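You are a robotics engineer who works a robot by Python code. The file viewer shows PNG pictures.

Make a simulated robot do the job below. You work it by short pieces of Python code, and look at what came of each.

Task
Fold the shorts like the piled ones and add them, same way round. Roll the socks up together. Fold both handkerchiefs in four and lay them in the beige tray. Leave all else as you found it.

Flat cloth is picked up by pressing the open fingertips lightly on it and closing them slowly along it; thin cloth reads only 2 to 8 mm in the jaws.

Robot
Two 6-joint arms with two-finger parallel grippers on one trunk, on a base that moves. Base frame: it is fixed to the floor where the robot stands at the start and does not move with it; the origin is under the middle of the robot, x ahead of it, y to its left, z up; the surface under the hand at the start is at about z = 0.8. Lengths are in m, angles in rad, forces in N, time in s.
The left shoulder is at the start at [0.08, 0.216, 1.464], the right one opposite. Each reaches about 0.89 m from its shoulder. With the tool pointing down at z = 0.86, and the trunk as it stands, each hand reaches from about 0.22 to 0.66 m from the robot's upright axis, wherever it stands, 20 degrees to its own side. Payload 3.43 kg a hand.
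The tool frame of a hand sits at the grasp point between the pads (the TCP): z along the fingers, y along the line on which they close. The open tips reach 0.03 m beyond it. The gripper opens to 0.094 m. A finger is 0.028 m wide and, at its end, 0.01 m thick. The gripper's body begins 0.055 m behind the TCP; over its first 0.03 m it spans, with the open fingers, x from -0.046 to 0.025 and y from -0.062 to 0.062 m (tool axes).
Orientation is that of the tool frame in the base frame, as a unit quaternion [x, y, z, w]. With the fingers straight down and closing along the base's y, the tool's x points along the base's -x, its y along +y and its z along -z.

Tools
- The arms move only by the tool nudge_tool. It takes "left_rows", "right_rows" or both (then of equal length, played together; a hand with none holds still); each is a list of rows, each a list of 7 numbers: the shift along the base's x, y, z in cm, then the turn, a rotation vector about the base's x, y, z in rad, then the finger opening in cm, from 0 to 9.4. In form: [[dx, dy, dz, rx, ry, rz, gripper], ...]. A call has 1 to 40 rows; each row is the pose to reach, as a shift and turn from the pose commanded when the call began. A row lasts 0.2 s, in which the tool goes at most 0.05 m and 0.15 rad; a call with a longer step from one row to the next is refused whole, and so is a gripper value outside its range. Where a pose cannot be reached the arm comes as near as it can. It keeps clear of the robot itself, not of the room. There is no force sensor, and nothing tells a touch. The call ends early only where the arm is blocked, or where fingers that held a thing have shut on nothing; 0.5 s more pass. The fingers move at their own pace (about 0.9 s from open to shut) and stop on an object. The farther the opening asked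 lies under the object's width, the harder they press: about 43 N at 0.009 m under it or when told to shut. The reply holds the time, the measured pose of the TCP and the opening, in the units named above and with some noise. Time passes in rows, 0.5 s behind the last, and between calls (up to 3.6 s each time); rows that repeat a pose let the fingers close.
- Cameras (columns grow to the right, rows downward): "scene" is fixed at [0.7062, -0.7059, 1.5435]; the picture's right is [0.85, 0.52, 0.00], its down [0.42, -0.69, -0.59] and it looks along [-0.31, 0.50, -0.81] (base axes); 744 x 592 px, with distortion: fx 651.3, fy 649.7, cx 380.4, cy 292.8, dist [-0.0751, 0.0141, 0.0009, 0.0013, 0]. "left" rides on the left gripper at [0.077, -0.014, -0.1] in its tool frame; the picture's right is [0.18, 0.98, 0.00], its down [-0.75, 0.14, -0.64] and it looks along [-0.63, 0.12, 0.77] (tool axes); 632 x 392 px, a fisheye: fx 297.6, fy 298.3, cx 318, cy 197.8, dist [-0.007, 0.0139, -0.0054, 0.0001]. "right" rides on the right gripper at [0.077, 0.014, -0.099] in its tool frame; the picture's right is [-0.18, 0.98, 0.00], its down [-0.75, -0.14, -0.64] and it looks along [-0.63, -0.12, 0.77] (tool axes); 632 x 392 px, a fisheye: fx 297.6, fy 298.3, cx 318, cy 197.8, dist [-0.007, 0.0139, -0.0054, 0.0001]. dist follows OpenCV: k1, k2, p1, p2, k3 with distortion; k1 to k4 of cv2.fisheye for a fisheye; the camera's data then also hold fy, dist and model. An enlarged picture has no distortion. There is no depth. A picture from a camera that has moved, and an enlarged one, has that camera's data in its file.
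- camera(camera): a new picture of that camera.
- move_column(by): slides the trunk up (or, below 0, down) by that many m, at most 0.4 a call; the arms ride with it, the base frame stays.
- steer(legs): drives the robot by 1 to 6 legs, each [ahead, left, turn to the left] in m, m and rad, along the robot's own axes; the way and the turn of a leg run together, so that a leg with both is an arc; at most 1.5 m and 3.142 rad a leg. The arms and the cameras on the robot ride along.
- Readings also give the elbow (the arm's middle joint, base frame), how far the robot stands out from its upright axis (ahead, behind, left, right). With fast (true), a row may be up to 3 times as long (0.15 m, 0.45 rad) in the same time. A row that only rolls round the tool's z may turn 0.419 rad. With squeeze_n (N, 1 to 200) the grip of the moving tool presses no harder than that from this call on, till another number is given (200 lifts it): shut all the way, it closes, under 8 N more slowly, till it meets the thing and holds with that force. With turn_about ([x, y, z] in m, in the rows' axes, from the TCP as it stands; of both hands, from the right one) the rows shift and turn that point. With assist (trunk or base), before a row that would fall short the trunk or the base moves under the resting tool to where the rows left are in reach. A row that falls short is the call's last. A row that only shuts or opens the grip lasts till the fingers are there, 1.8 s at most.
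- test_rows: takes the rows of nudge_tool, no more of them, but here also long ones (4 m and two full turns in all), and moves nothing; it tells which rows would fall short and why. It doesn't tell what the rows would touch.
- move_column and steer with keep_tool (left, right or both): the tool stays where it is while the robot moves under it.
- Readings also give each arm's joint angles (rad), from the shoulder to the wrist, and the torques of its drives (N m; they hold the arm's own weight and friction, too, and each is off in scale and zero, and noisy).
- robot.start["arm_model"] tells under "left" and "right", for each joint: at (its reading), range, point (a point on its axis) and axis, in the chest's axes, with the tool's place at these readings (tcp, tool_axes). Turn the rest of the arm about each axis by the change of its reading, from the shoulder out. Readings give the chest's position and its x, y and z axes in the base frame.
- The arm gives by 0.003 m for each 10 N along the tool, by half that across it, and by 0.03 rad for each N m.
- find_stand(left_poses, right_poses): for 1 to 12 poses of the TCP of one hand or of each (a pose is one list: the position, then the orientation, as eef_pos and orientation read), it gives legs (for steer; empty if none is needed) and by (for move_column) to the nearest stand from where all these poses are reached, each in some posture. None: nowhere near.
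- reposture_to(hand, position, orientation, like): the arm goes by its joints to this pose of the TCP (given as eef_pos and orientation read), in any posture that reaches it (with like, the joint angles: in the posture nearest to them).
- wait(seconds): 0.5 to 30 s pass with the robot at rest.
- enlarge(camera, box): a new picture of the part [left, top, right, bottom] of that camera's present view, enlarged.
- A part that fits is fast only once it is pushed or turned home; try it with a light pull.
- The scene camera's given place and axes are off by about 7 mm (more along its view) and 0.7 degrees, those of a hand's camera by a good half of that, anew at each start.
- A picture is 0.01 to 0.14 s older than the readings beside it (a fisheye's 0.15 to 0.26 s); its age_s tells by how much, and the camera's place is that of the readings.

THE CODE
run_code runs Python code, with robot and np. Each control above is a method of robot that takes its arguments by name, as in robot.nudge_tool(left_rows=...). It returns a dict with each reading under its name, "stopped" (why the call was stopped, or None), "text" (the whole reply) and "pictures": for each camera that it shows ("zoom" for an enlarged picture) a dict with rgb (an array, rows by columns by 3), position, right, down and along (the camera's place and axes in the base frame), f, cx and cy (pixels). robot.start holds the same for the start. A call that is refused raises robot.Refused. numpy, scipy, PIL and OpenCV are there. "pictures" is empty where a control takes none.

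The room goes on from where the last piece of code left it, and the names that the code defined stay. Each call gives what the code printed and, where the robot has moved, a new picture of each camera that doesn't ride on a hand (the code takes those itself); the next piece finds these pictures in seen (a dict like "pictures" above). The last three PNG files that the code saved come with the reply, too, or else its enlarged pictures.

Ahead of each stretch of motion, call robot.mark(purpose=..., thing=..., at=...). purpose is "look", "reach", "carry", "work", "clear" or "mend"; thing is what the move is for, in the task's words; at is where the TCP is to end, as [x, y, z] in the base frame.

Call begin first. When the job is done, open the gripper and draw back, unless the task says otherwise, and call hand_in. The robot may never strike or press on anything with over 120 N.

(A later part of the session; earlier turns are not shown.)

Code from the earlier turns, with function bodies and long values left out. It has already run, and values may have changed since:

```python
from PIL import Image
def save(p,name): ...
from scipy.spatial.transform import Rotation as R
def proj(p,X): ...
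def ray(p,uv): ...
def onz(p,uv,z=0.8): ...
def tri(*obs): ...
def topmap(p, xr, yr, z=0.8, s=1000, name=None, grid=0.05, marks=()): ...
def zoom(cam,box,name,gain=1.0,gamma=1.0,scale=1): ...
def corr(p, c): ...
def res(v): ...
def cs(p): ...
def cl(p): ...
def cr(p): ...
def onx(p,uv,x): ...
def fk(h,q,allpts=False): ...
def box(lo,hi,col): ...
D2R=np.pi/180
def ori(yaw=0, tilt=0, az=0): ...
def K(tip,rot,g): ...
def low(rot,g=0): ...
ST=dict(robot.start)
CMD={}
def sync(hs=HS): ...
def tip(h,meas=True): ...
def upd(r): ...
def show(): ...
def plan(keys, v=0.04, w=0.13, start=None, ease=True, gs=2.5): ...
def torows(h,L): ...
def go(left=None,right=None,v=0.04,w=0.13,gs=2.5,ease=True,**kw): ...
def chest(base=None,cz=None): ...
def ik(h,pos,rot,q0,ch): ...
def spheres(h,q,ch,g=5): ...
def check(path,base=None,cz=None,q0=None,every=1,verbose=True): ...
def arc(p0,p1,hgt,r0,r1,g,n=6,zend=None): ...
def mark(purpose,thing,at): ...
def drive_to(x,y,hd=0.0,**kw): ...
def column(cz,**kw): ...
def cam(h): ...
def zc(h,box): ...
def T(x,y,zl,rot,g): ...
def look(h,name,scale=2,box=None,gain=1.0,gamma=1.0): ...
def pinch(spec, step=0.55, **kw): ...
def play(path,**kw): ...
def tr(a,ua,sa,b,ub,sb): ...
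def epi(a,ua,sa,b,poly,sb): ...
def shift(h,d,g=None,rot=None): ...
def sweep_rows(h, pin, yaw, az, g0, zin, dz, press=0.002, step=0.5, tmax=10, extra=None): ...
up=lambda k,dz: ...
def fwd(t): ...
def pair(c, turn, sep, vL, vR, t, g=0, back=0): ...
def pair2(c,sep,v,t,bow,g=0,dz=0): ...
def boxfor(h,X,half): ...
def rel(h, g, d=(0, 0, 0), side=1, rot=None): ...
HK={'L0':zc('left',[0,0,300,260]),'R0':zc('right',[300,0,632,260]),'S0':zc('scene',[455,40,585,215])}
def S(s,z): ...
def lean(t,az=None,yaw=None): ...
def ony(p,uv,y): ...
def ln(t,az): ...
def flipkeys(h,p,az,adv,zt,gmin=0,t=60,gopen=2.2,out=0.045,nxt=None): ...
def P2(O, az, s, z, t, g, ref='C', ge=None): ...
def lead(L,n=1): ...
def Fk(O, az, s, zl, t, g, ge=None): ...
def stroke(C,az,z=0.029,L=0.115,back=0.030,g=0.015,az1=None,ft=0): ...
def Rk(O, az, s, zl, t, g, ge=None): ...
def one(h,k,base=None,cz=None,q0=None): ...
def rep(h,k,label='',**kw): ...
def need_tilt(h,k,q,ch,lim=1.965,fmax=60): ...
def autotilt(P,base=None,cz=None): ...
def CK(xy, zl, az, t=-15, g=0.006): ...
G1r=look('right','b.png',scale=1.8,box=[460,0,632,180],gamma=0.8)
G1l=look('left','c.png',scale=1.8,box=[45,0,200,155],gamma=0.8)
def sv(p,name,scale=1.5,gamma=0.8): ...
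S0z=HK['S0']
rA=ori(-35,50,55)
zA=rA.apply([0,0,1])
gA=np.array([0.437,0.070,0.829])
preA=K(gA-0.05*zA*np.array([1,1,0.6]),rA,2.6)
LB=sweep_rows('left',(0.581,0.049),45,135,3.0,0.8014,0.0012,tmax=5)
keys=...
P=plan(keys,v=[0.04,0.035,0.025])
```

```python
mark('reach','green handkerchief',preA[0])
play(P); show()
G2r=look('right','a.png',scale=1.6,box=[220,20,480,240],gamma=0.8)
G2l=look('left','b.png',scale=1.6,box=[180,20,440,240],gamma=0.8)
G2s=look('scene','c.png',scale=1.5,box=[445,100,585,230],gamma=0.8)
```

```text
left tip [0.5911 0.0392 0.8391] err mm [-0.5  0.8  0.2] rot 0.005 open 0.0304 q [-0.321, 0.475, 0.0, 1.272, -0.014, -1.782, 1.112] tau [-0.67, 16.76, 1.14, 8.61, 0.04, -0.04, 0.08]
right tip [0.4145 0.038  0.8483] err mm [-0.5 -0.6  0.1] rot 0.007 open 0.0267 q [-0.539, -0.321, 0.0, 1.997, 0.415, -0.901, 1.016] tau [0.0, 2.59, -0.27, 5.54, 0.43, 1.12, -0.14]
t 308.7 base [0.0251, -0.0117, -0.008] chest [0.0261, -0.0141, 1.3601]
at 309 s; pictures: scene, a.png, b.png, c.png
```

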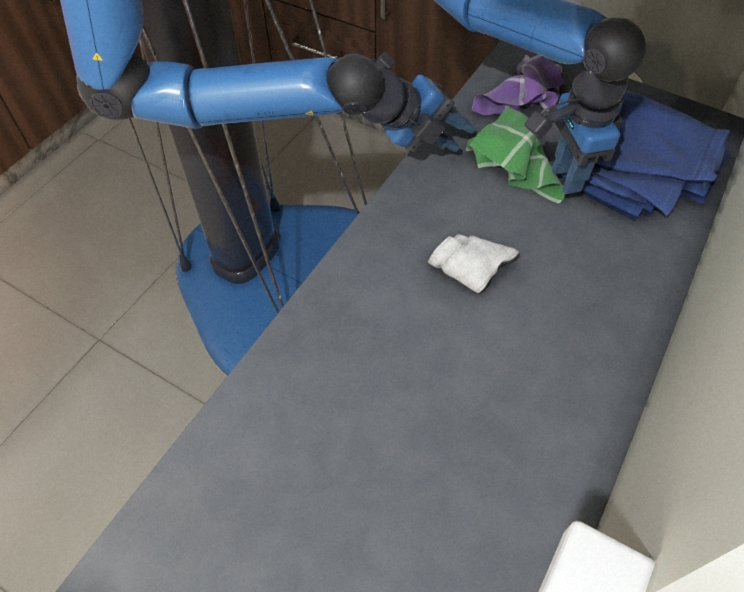

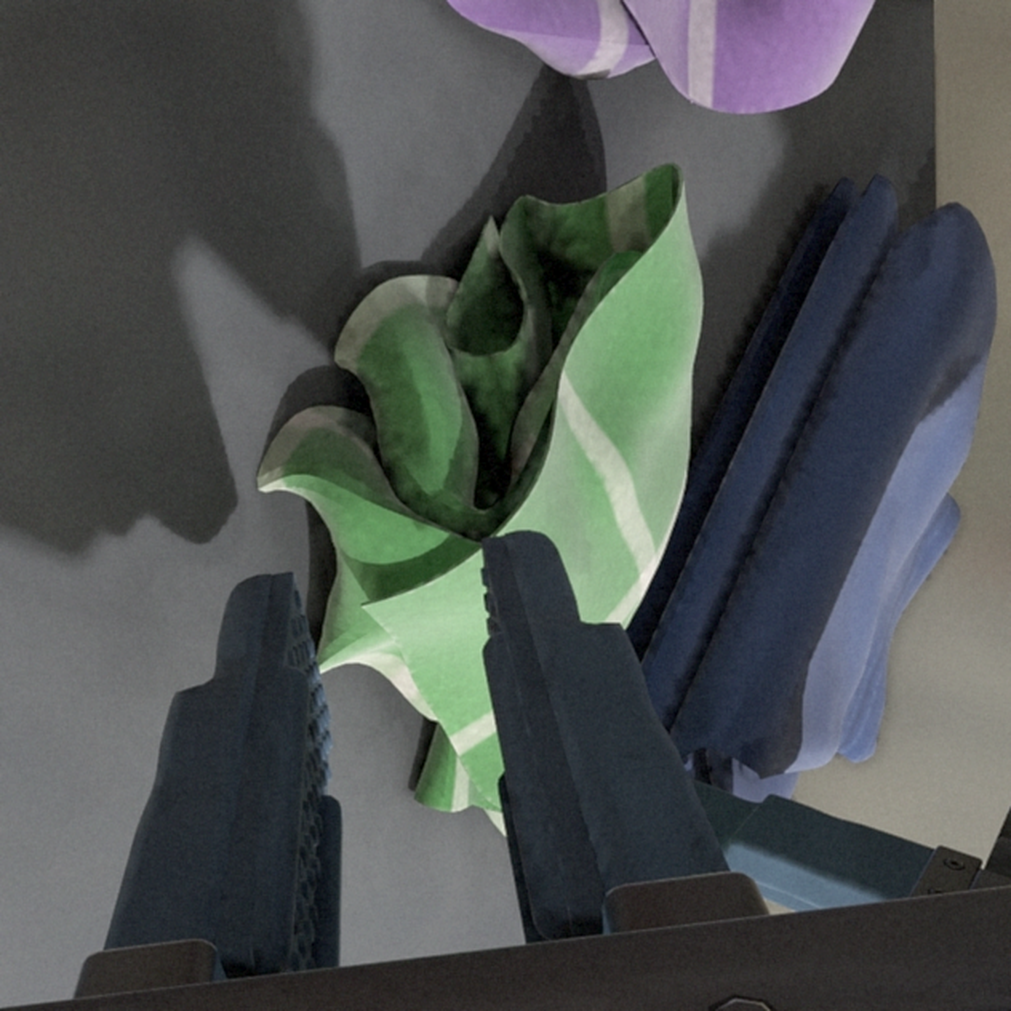

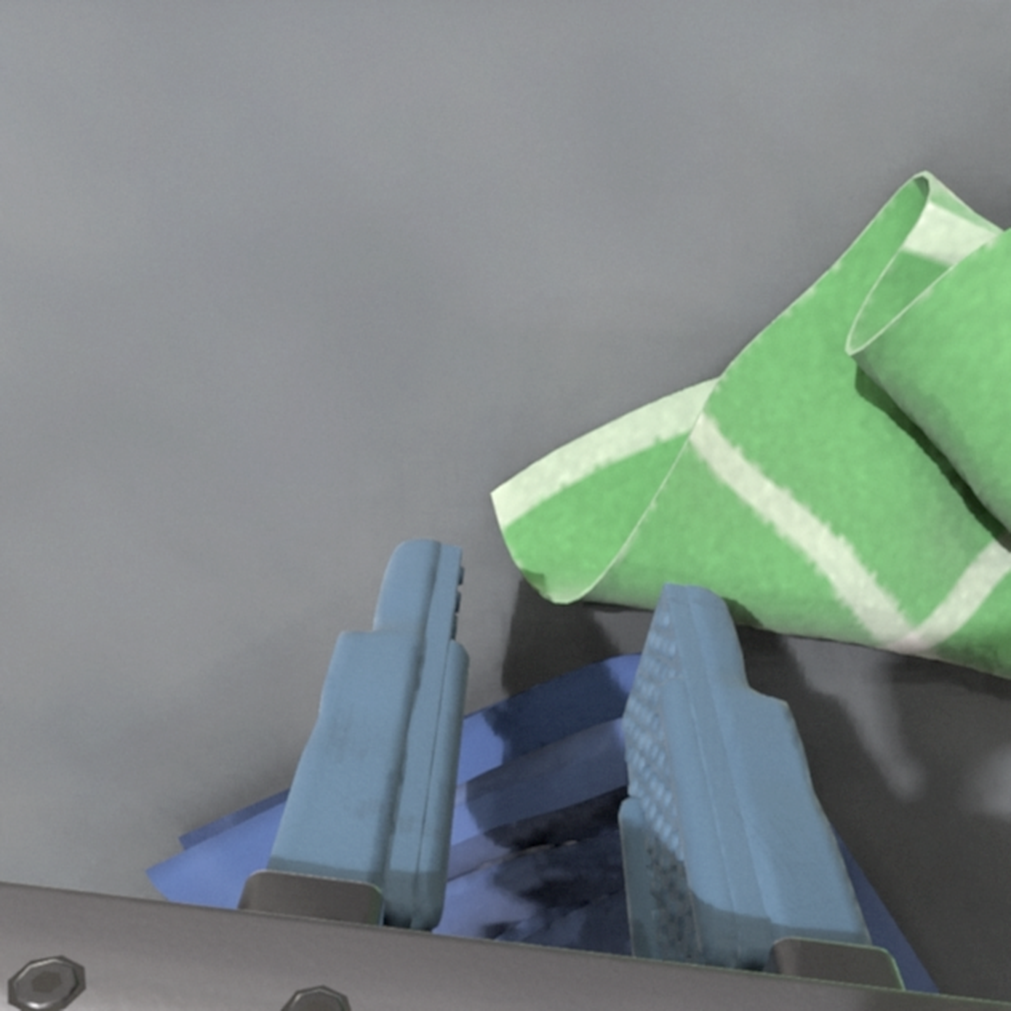

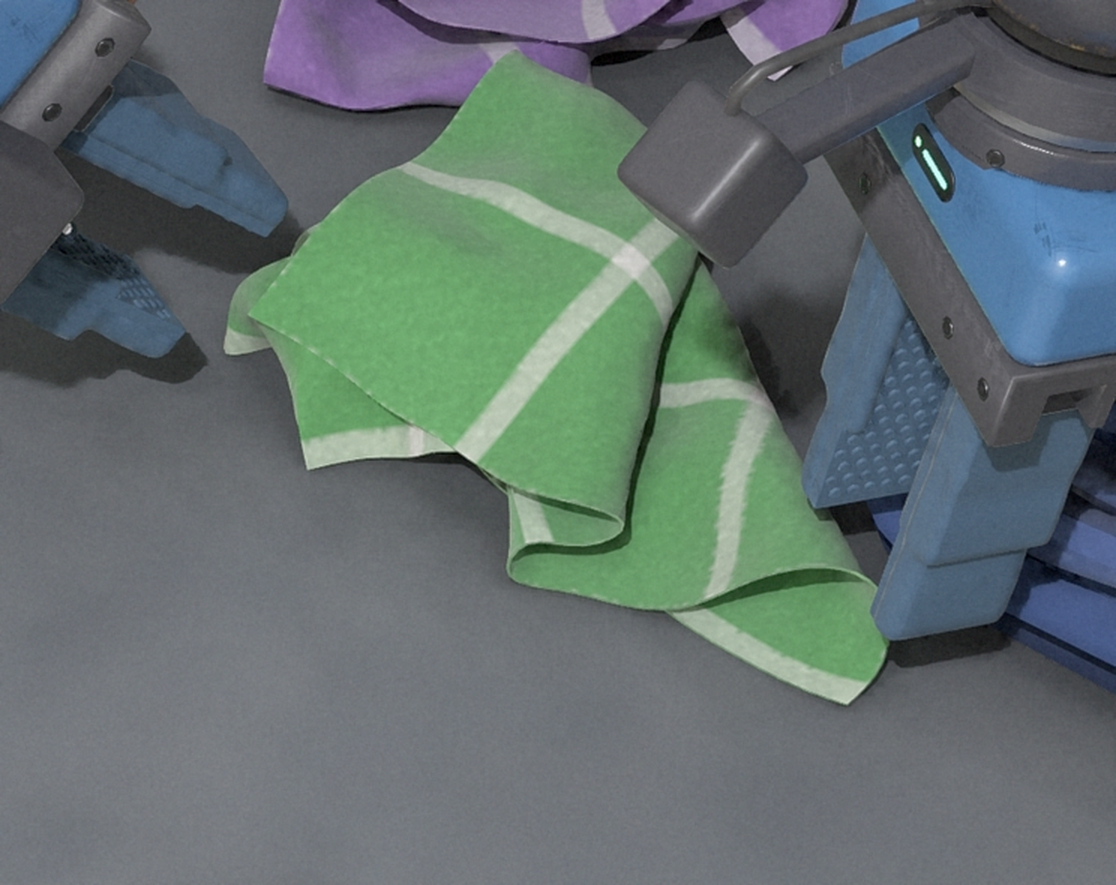

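```python
def fing(h,meas=True):
    # inner tip corners of both fingers: dict (sx,sy)->xyz
    p=np.array(ST[h+'_eef_pos']); r=R.from_quat(ST[h+'_orientation']); g=ST[h+'_opening'] if h+'_opening' in ST else None
    return p,r
print([k for k in ST if 'left' in k])
print('A',tr(G2s,(250,315),1.5,G2r,(363,605),1.6), tr(G1r,(668,533),1.8,G2r,(363,605),1.6))
print('C',tr(G2s,(308,468),1.5,G2r,(321,670),1.6))
print('lobe',tr(G2s,(226,352),1.5,G2r,(259,489),1.6))
print('AD1',tr(G2s,(407,167),1.5,G2r,(563,378),1.6))
print('AB1',tr(G2s,(465,455),1.5,G2r,(455,745),1.6))
print('upper finger near-cam corner',tr(G2s,(288,205),1.5,G2r,(484,541),1.6))
print('B',tr(G2s,(848,703),1.5,G2l,(492,493),1.6), onz(G2l,np.array([492,493])/1.6,0.801))
print('Bloop',tr(G2s,(887,645),1.5,G2l,(545,598),1.6),tr(G2s,(850,570),1.5,G2l,(590,590),1.6))
print('stripe3',tr(G2s,(715,596),1.5,G2l,(697,425),1.6))
for h,p,s in(('right',G2r,1.6),('left',G2l,1.6)):
    P0,r,g=CMD[h]; t=tip(h)
    for sy in(-1,1):
        for sx in(1,-1):
            X=t+r.apply([sx*0.014,sy*g/200,0]); print(h,sx,sy,X.round(4),(proj(p,X)*s).round(0),(proj(G2s,X)*1.5).round(0))
```

```text
['left_eef_pos', 'left_orientation', 'left_opening', 'left_joint angles', 'left_joint torques', 'left_elbow', 'trunk travel left (down, up)', "left joints allow a turn about the tool's z of", 'left hand out of reach, approached as far as the arm can']
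A (array([0.4268, 0.0488, 0.8358]), np.float64(0.0001)) (array([0.4224, 0.0472, 0.8393]), np.float64(0.0003))
C (array([0.4526, 0.0388, 0.8089]), np.float64(0.0022))
lobe (array([0.4169, 0.0628, 0.8083]), np.float64(0.0001))
AD1 (array([0.44  , 0.1057, 0.8459]), np.float64(0.0005))
AB1 (array([0.4887, 0.04  , 0.8281]), np.float64(0.0002))
upper finger near-cam corner (array([0.4256, 0.0651, 0.856 ]), np.float64(0.0008))
B (array([0.5921, 0.0262, 0.812 ]), np.float64(0.0022)) [0.5929 0.0286 0.801 ]
Bloop (array([0.5943, 0.0465, 0.8144]), np.float64(0.001)) (array([0.5816, 0.0381, 0.8391]), np.float64(0.0018))
stripe3 (array([0.556 , 0.0301, 0.8252]), np.float64(0.0008))
right 1 -1 [0.3982 0.0392 0.8384] [256. 582.] [127. 287.]
right -1 -1 [0.4212 0.0231 0.8384] [296. 725.] [182. 361.]
right 1 1 [0.4078 0.0529 0.8583] [422. 554.] [197. 203.]
right -1 1 [0.4308 0.0368 0.8583] [444. 703.] [254. 277.]
left 1 -1 [0.5918 0.0187 0.8386] [457. 540.] [852. 644.]
left -1 -1 [0.6116 0.0385 0.8386] [435. 695.] [968. 623.]
left 1 1 [0.5706 0.0399 0.8396] [655. 574.] [801. 548.]
left -1 1 [0.5904 0.0597 0.8396] [612. 722.] [915. 527.]
at 309 s; pictures: none, as the robot has not moved
```

```python
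os_=np.array([14,-34]); or_=np.array([50,-12]); ol_=np.array([6,9])
def tc(us,ur): return tr(G2s,np.array(us)-os_,1.5,G2r,np.array(ur)-or_,1.6)
print('A',tc((250,315),(363,605))); print('C',tc((308,468),(321,670))); print('lobe',tc((226,352),(259,489)))
print('AD1',tc((407,167),(563,378))); print('AB1',tc((465,455),(455,745)))
def tl(us,ul): return tr(G2s,np.array(us)-os_,1.5,G2l,np.array(ul)-ol_,1.6)
print('B',tl((848,703),(492,493)), onz(G2l,(np.array([492,493])-ol_)/1.6,0.801))
print('Bloop',tl((887,645),(545,598))); print('stripe3',tl((715,596),(697,425)))
print('Sfold low',tl((508,570),(925,175)),'top',tl((623,522),(850,350)))
for uv in [(600,432),(715,380),(520,565)]: print(onz(G2l,(np.array(uv)-ol_)/1.6,0.801))
# lobe crest along its ray
for z in (0.81,0.815,0.82,0.825): print(z,onz(G2r,(np.array([385,470])-or_)/1.6,z),onz(G2r,(np.array([400,515])-or_)/1.6,z),onz(G2r,(np.array([475,540])-or_)/1.6,z))
```

```text
A (array([0.4259, 0.0443, 0.8273]), np.float64(0.0006))
C (array([0.4513, 0.0335, 0.7996]), np.float64(0.0004))
lobe (array([0.4156, 0.0584, 0.7991]), np.float64(0.0008))
AD1 (array([0.4392, 0.1021, 0.8371]), np.float64(0.0001))
AB1 (array([0.4876, 0.0343, 0.819 ]), np.float64(0.002))
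B (array([0.593 , 0.0267, 0.8013]), np.float64(0.0003)) [0.5928 0.0266 0.801 ]
Bloop (array([0.5953, 0.0476, 0.8039]), np.float64(0.0012))
stripe3 (array([0.5555, 0.0335, 0.8107]), np.float64(0.0004))
Sfold low (array([0.509 , 0.0243, 0.8019]), np.float64(0.0011)) top (array([0.531 , 0.0321, 0.8229]), np.float64(0.001))
[0.5708 0.0287 0.801 ]
[0.55   0.0325 0.801 ]
[0.5969 0.0412 0.801 ]
0.81 [0.4329 0.0745 0.81  ] [0.4426 0.0697 0.81  ] [0.4699 0.0786 0.81  ]
0.815 [0.4279 0.072  0.815 ] [0.4373 0.0674 0.815 ] [0.4635 0.076  0.815 ]
0.82 [0.4229 0.0696 0.82  ] [0.4319 0.0652 0.82  ] [0.4571 0.0734 0.82  ]
0.825 [0.4179 0.0672 0.825 ] [0.4266 0.0629 0.825 ] [0.4508 0.0708 0.825 ]
at 309 s; pictures: none, as the robot has not moved
```

```python
uA=np.array([np.cos(55*D2R),np.sin(55*D2R),0]); gA=np.array([0.4415,0.056,0.8268])
LB=sweep_rows('left',(0.580,0.036),45,135,3.0,0.8026,0.0022,tmax=6)
mark('reach','green handkerchief',K(gA,rA,2.6)[0])
go(left=[up(LB[0],0.022),up(LB[0],0.008),LB[0]],right=[K(gA-0.030*uA+[0,0,0.003],rA,2.6),K(gA-0.015*uA+[0,0,-0.002],rA,2.6),K(gA+[0,0,-0.001],rA,2.6)],v=[0.014,0.01,0.008])
show()
look('right','a.png',scale=1.6,box=[240,60,440,240],gamma=0.8)
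look('left','b.png',scale=1.6,box=[200,60,400,240],gamma=0.8)
look('scene','c.png',scale=1.5,box=[445,100,585,230],gamma=0.8)
```

```text
left tip [0.59   0.0257 0.8019] err mm [-0.6  0.3  2.2] rot 0.008 open 0.0301 q [-0.349, 0.508, 0.0, 1.1, -0.019, -1.665, 1.147] tau [-1.16, 15.6, 1.24, 7.42, 0.05, 0.2, 0.14]
right tip [0.4398 0.0557 0.8258] err mm [-1.7 -0.3 -0. ] rot 0.007 open 0.0267 q [-0.546, -0.23, 0.0, 1.852, 0.428, -0.848, 0.995] tau [0.44, 4.34, -0.15, 5.35, 0.56, 1.31, -0.16]
t 310.4 base [0.0251, -0.0117, -0.008] chest [0.0251, -0.0138, 1.3601]
at 310 s; pictures: scene, a.png, b.png, c.png
```

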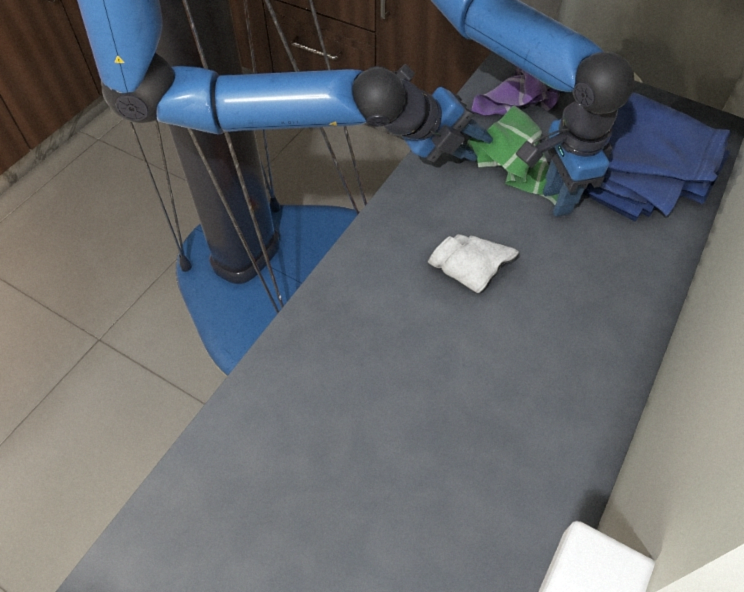

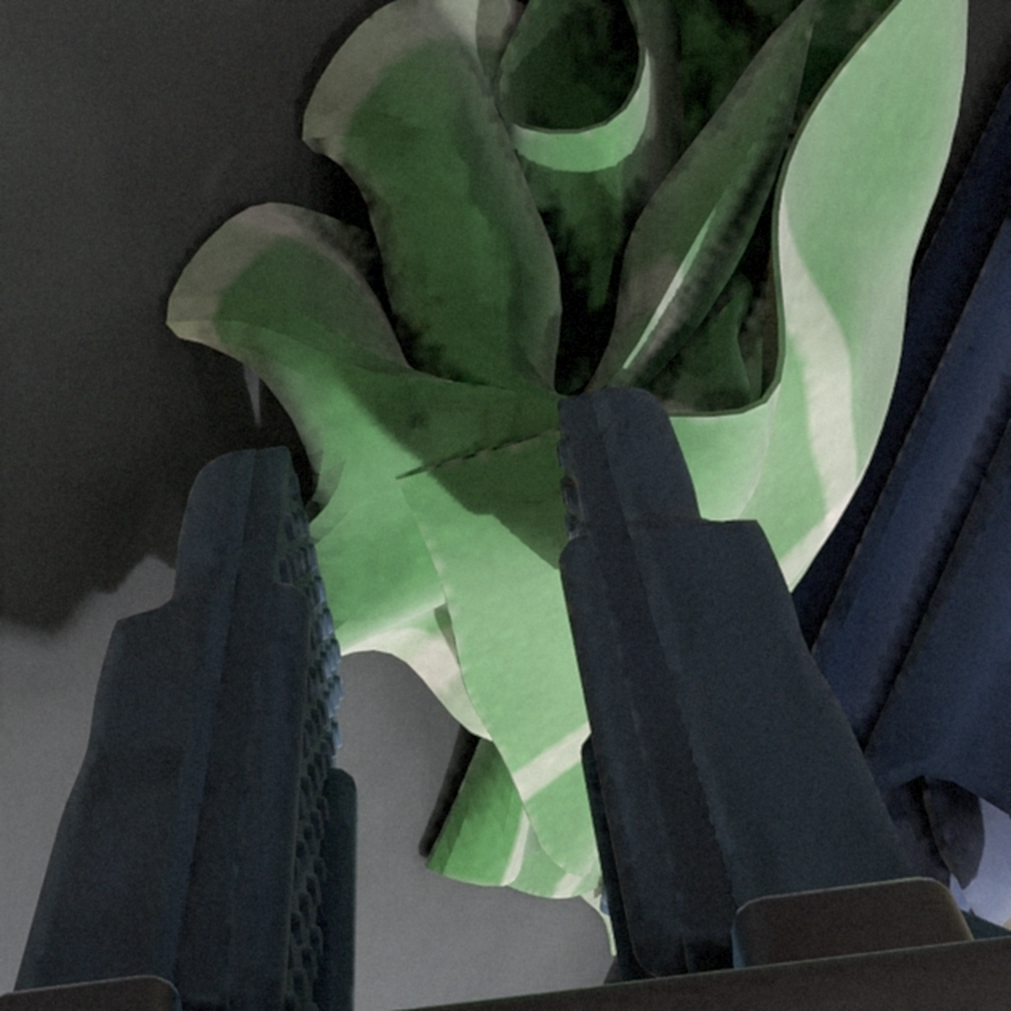

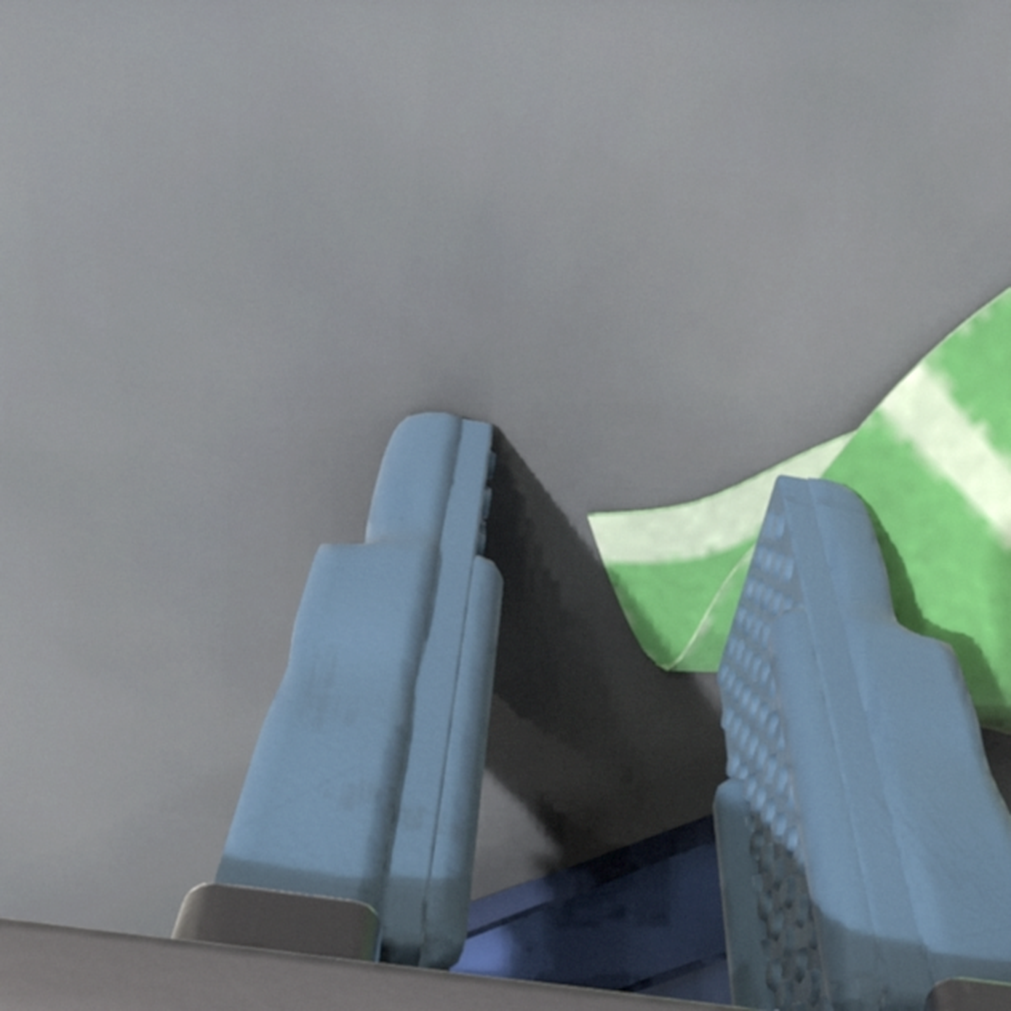

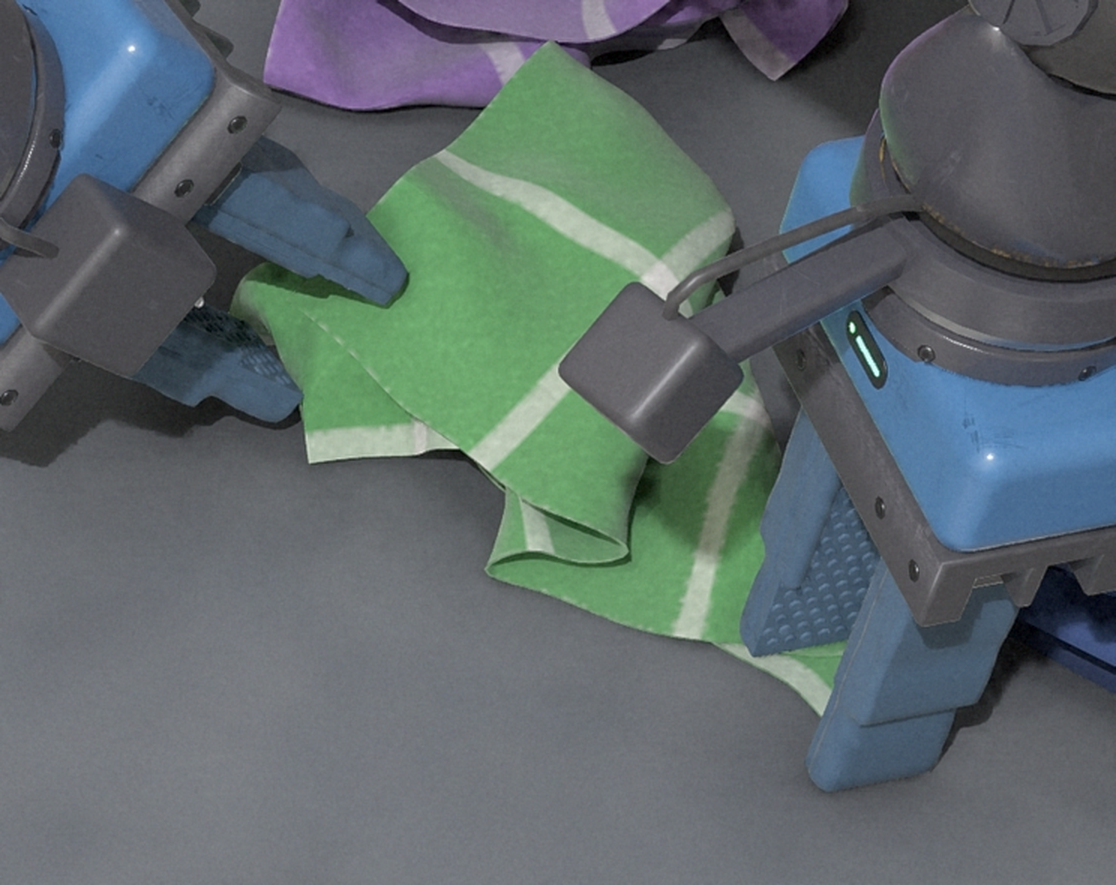

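```python
G3r=zc('right',[240,60,440,240]); G3s=zc('scene',[445,100,585,230])
or3=np.array([50,-12])*260/200
def tc(us,ur): return tr(G3s,np.array(us)-os_,1.5,G3r,np.array(ur)-or3,1.6)
def intool(h,X): 
    return (CMD[h][1].inv().apply(np.array(X)-tip(h))*1000).round(1)
for n,us,ur in [('A',(303,312),(398,478)),('AB1',(482,462),(517,785)),('C',(310,462),(325,668)),('AD1',(440,155),(785,200))]:
    X,e=tc(us,ur); print(n,X,e,intool('right',X))
look('scene','c.png',scale=1.5,box=[460,125,510,170],gamma=0.7)
look('right','a.png',scale=1.6,box=[280,110,370,200],gamma=0.6)
```

```text
A [0.434  0.0594 0.821 ] 0.0001 [ 6.9 -3.8  2.8]
AB1 [0.4916 0.0369 0.8172] 0.0014 [-53.2   2.6  16.5]
C [0.4528 0.0359 0.8031] 0.0034 [-22.  -23.    7.8]
AD1 [0.4464 0.1044 0.8438] 0.0012 [22.6 41.9 21.9]
at 310 s; pictures: c.png, a.png
```

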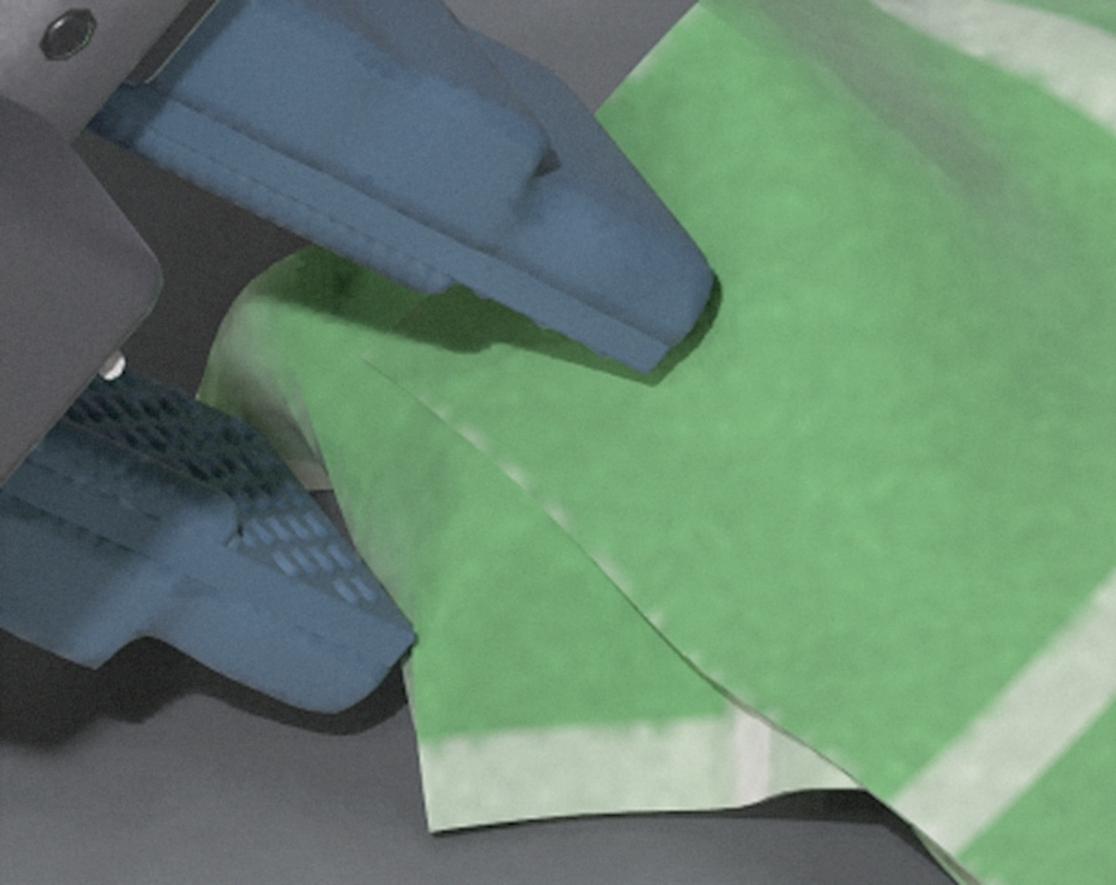

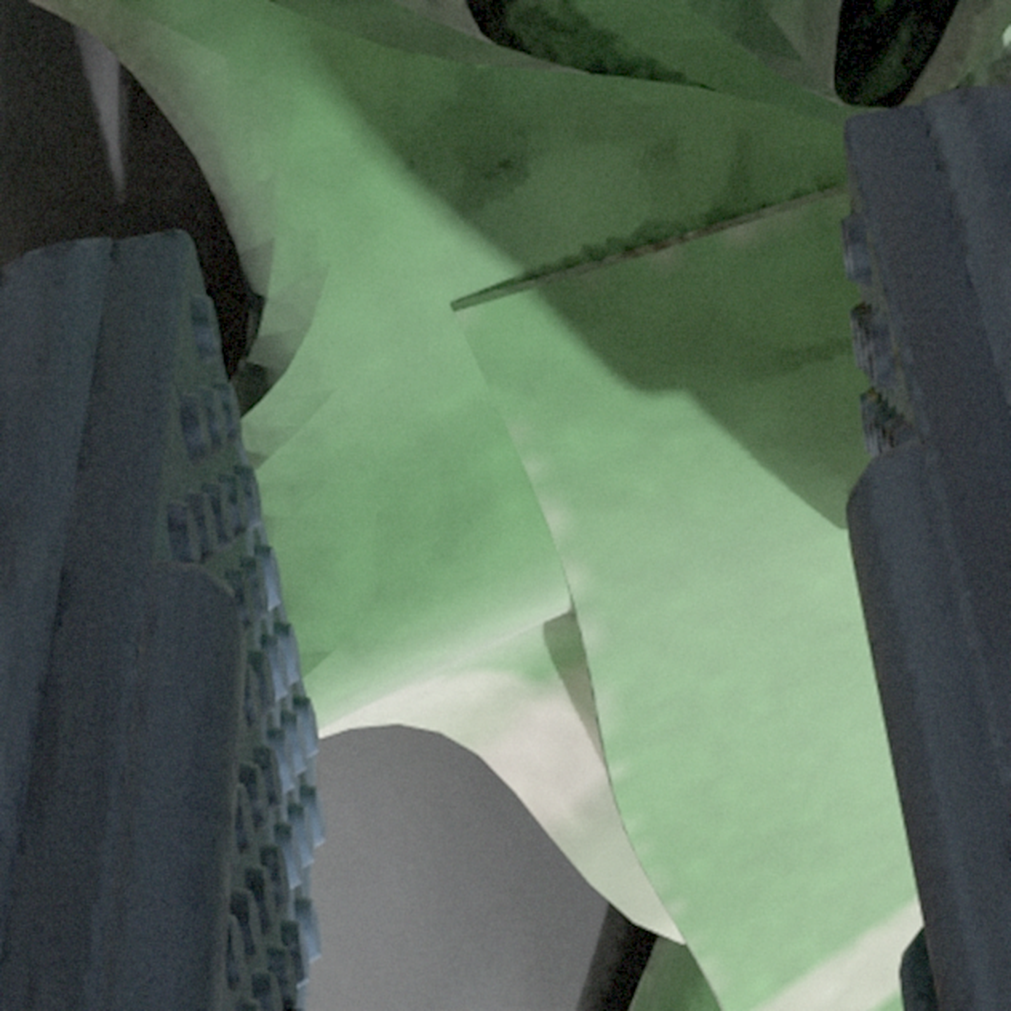

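```python
def UK(U,rot,g,ge=None):
    ge=g if ge is None else ge
    return K(np.array(U)-rot.apply([0,1,0])*ge/200,rot,g)
U0=tip('right',False)+rA.apply([0,1,0])*0.013
n=len(LB)-1
Rr=[]
for i in range(1,n+1):
    f=min(1,i/(n-1)); f2=min(1,i/2)
    Rr.append(UK(U0-0.015*uA*max(0,(f*(n-1)-1)/(n-2))-np.array([0,0,0.005])*f2,ori(-35,50+6*f,55),2.6-0.5*f2))
play({'left':LB[1:],'right':Rr}); show()
G3r=look('right','a.png',scale=1.6,box=[240,60,440,240],gamma=0.7)
look('left','b.png',scale=1.6,box=[200,60,400,240],gamma=0.8)
G3s=look('scene','c.png',scale=1.5,box=[450,120,510,175],gamma=0.7)
```

```text
left tip [0.5821 0.0336 0.802 ] err mm [ 0.  -0.3  1.7] rot 0.003 open 0.0 q [-0.351, 0.501, 0.0, 1.108, -0.042, -1.705, 1.141] tau [-0.73, 14.82, 1.33, 6.72, -0.05, -0.47, 0.15]
right tip [0.4333 0.0448 0.8223] err mm [-1.  -1.   0.3] rot 0.002 open 0.0207 q [-0.497, -0.295, 0.0, 1.827, 0.616, -0.709, 0.801] tau [-0.1, 3.36, -0.15, 5.41, 0.43, 1.03, -0.11]
t 311.9 base [0.0251, -0.0117, -0.008] chest [0.0258, -0.0142, 1.3601]
at 312 s; pictures: scene, a.png, b.png, c.png
```

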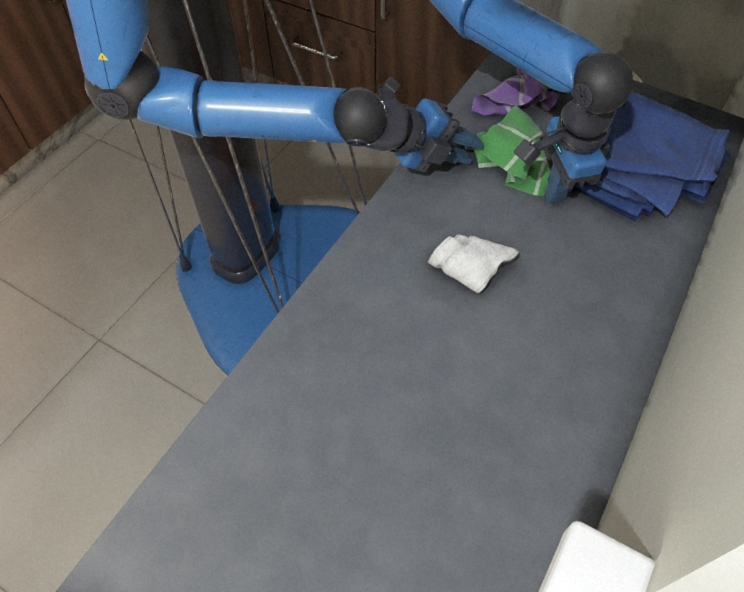

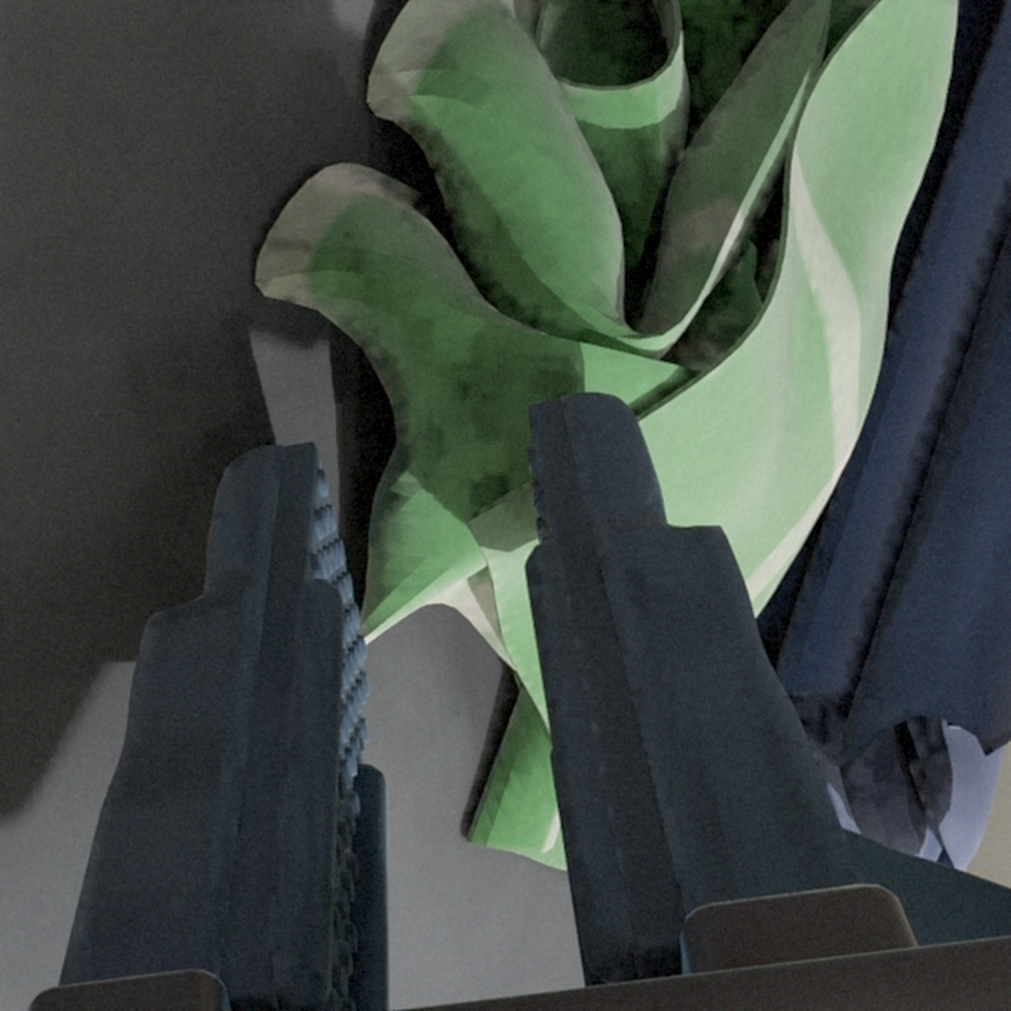

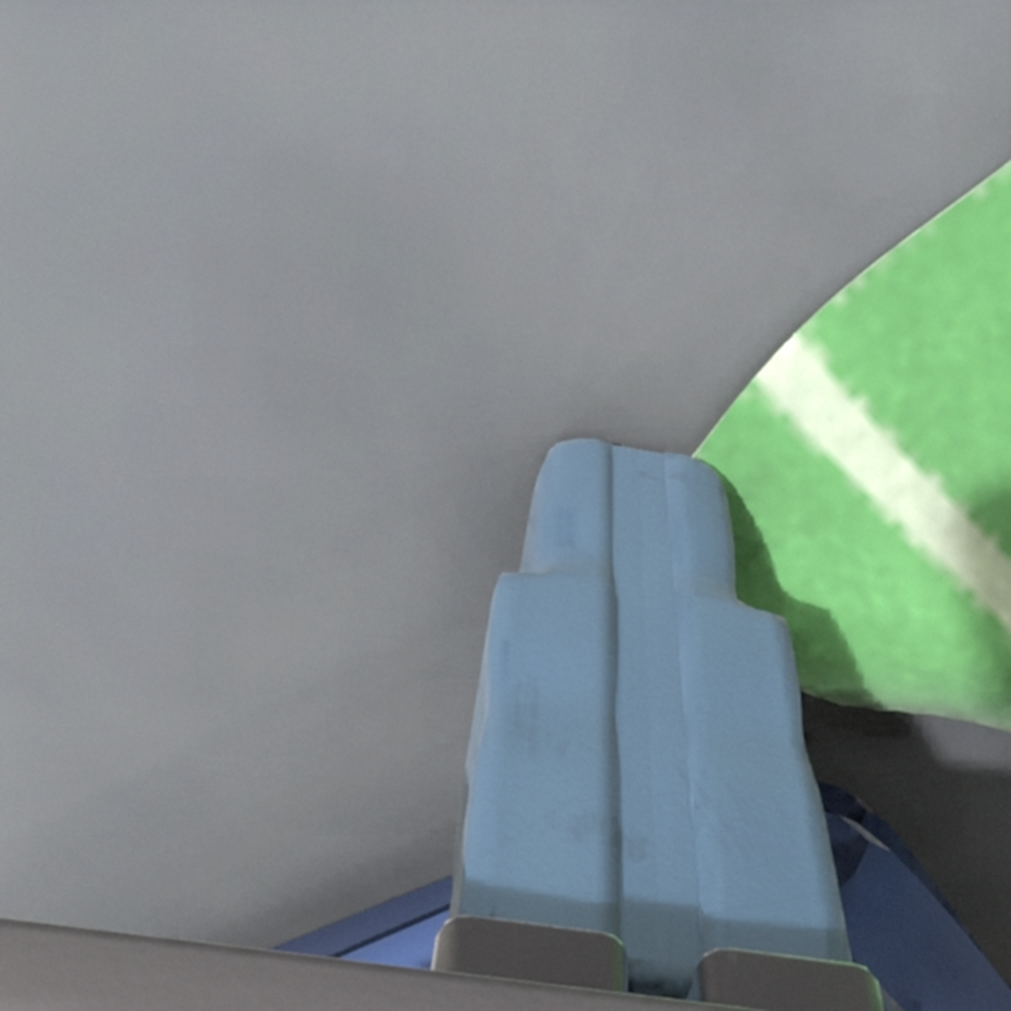

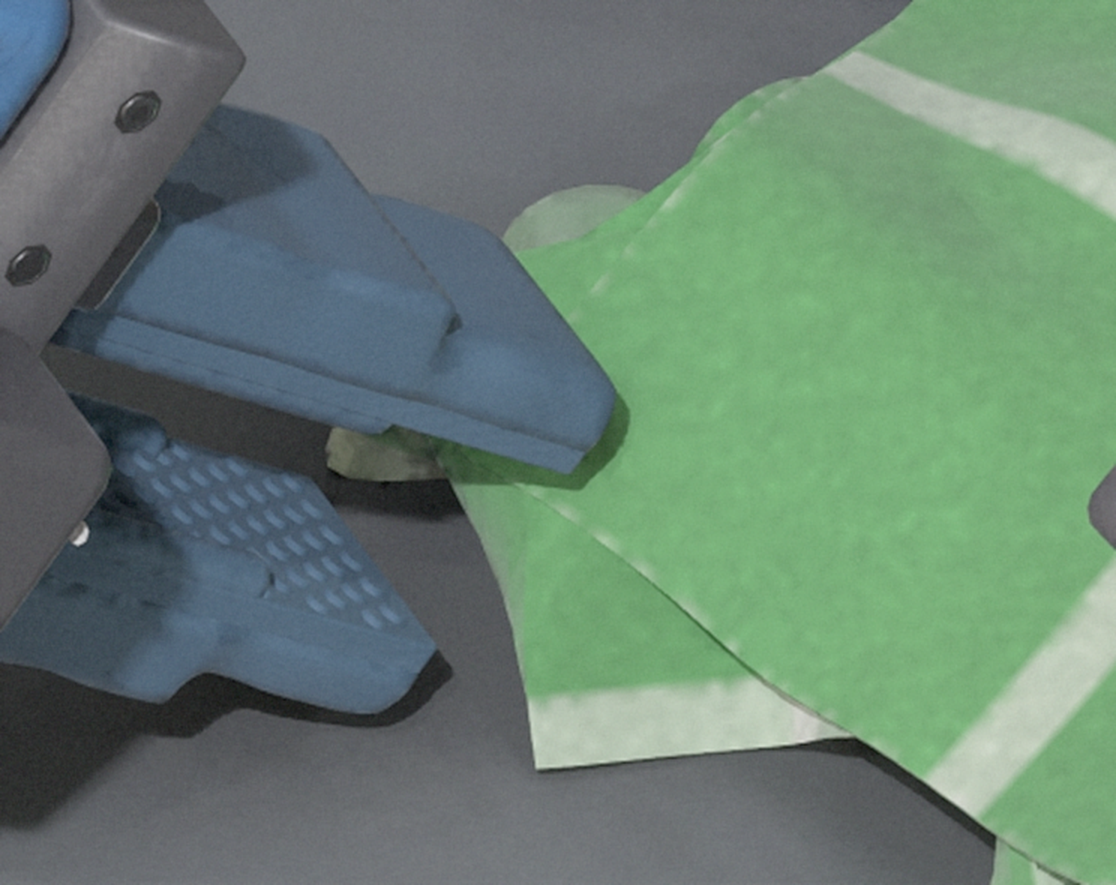

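```python
os3=os_*140/60
def tc(us,ur): return tr(G3s,np.array(us)-os3,1.5,G3r,np.array(ur)-or3,1.6)
for n,us,ur in [('A',(462,448),(468,521)),('C',(537,768),(366,642)),('AD1',(838,62),(792,165)),('lobe tip',(328,460),(258,283))]:
    X,e=tc(us,ur); print(n,X,e,intool('right',X))
t=tip('right'); r=CMD['right'][1]
for sy in(-1,1):
    for sx in(1,-1):
        X=t+r.apply([sx*0.014,sy*0.0118,0]); print(sx,sy,X.round(4),(proj(G3r,X)*1.6+or3).round(0),(proj(G3s,X)*1.5+os3).round(0))
G4s=look('scene','c.png',scale=1.5,box=[465,135,495,163],gamma=0.55)
G4r=look('right','a.png',scale=1.6,box=[290,110,370,200],gamma=0.55)
look('left','b.png',scale=1.6,box=[410,100,632,330],gamma=0.7)
```

```text
A [0.4335 0.0471 0.8246] 0.0003 [1.2 3.  0.4]
C [0.4526 0.0337 0.802 ] 0.0015 [-22.1 -15.7  13. ]
AD1 [0.4471 0.1022 0.841 ] 0.0006 [21.7 46.2 35.1]
lobe tip [0.4132 0.0629 0.8009] 0.0003 [ 26.9 -15.9  14.7]
1 -1 [0.4181 0.0474 0.8126] [310. 445.] [317. 478.]
-1 -1 [0.441  0.0313 0.8126] [367. 651.] [447. 653.]
1 1 [0.4256 0.0582 0.8321] [526. 408.] [452. 298.]
-1 1 [0.4486 0.0421 0.8321] [560. 622.] [586. 472.]
at 312 s; pictures: c.png, a.png, b.png
```

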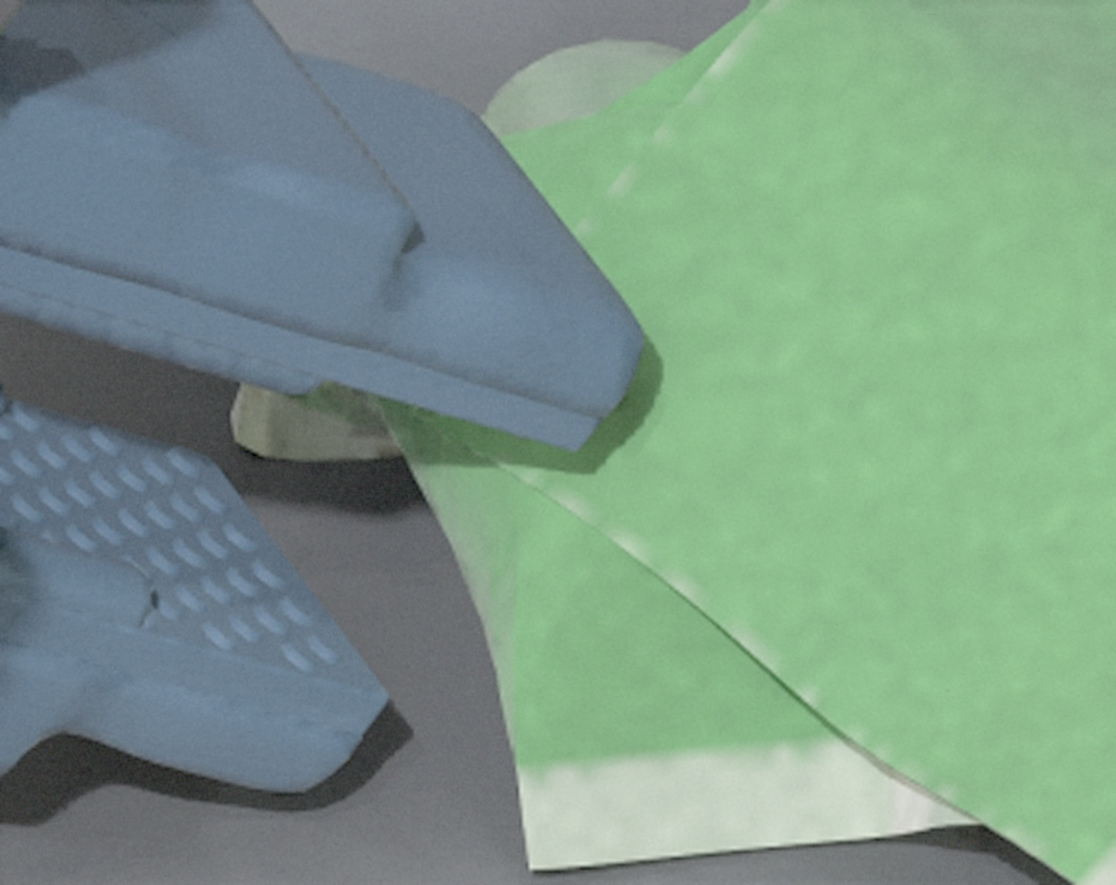

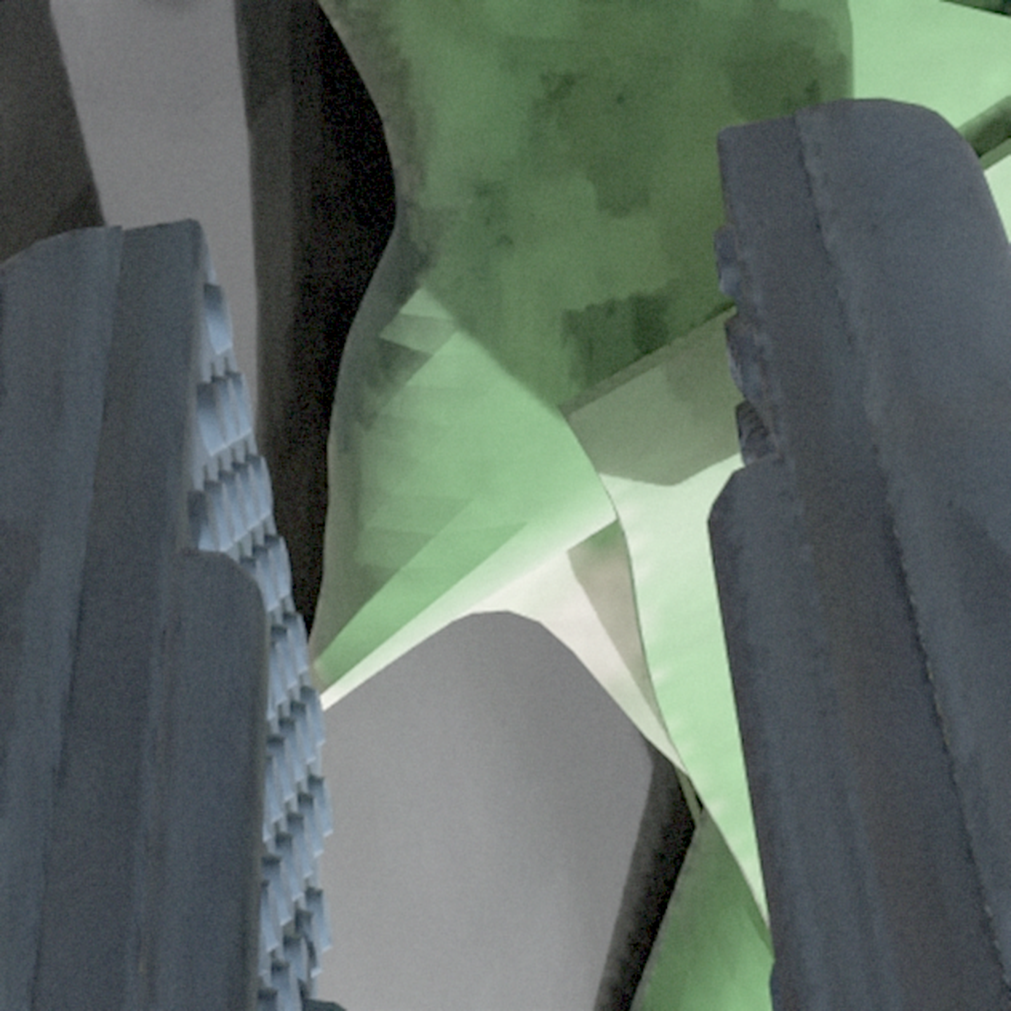

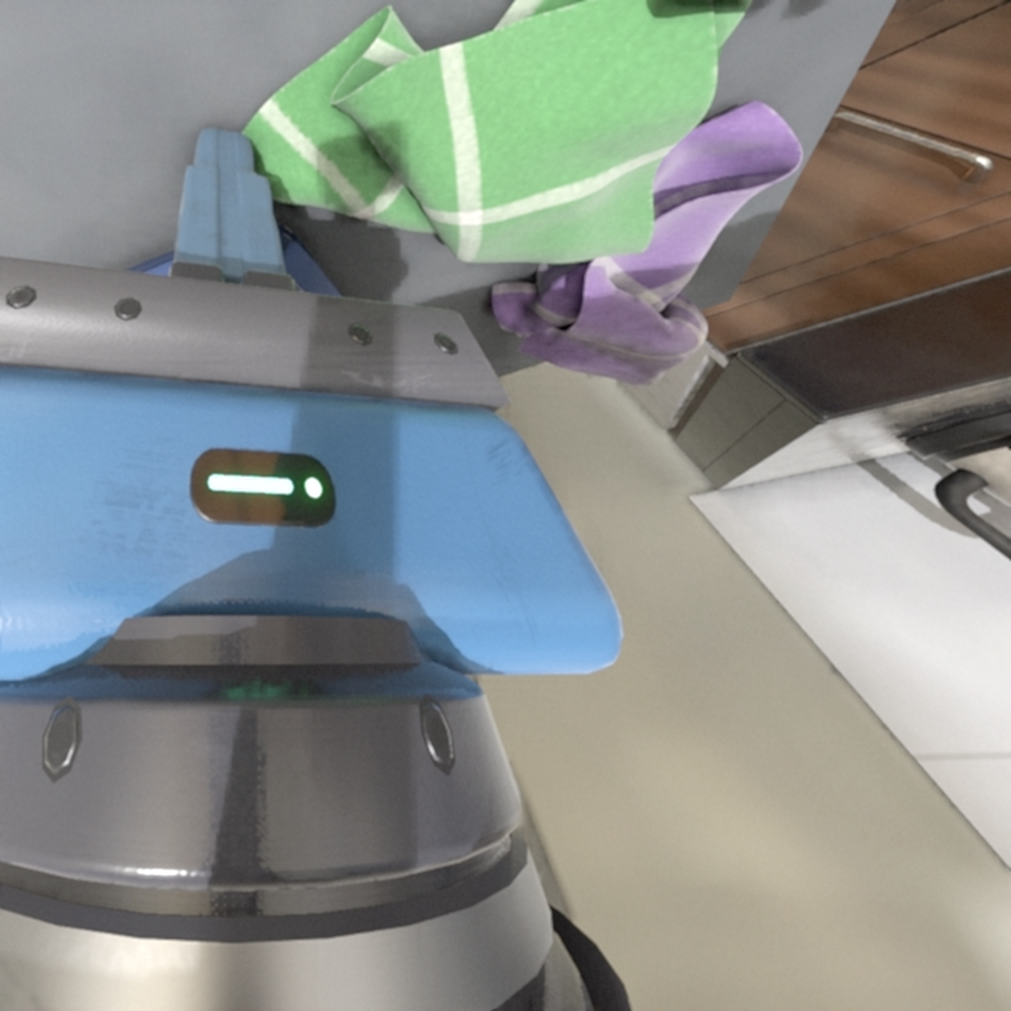

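```python
mark('work','green handkerchief',(0.585,0.015,0.91))
go(left=[K((0.583,0.028,0.83),ori(42,3,135),0),K((0.588,0.010,0.885),ori(30,2,0),0)],v=0.022)
show()
G3r=look('right','a.png',scale=1.6,box=[220,20,480,240],gamma=0.7)
look('left','b.png',scale=1.6,box=[220,20,560,280],gamma=0.8)
G3s=look('scene','c.png',scale=1.5,box=[445,100,585,230],gamma=0.7)
```

```text
left tip [0.5871 0.0105 0.8853] err mm [-0.9  0.5  0.3] rot 0.007 open 0.0 q [-0.375, 0.468, 0.0, 1.431, -0.014, -1.869, 0.909] tau [-0.94, 17.0, 1.36, 8.23, 0.11, 0.18, 0.13]
right tip [0.4335 0.045  0.8224] err mm [-0.9 -0.8  0.4] rot 0.001 open 0.0207 q [-0.497, -0.293, 0.0, 1.827, 0.614, -0.71, 0.803] tau [0.0, 2.78, 0.0, 5.46, 0.46, 1.09, -0.1]
t 313.3 base [0.0251, -0.0117, -0.008] chest [0.026, -0.0142, 1.3601]
at 313 s; pictures: scene, a.png, b.png, c.png
```

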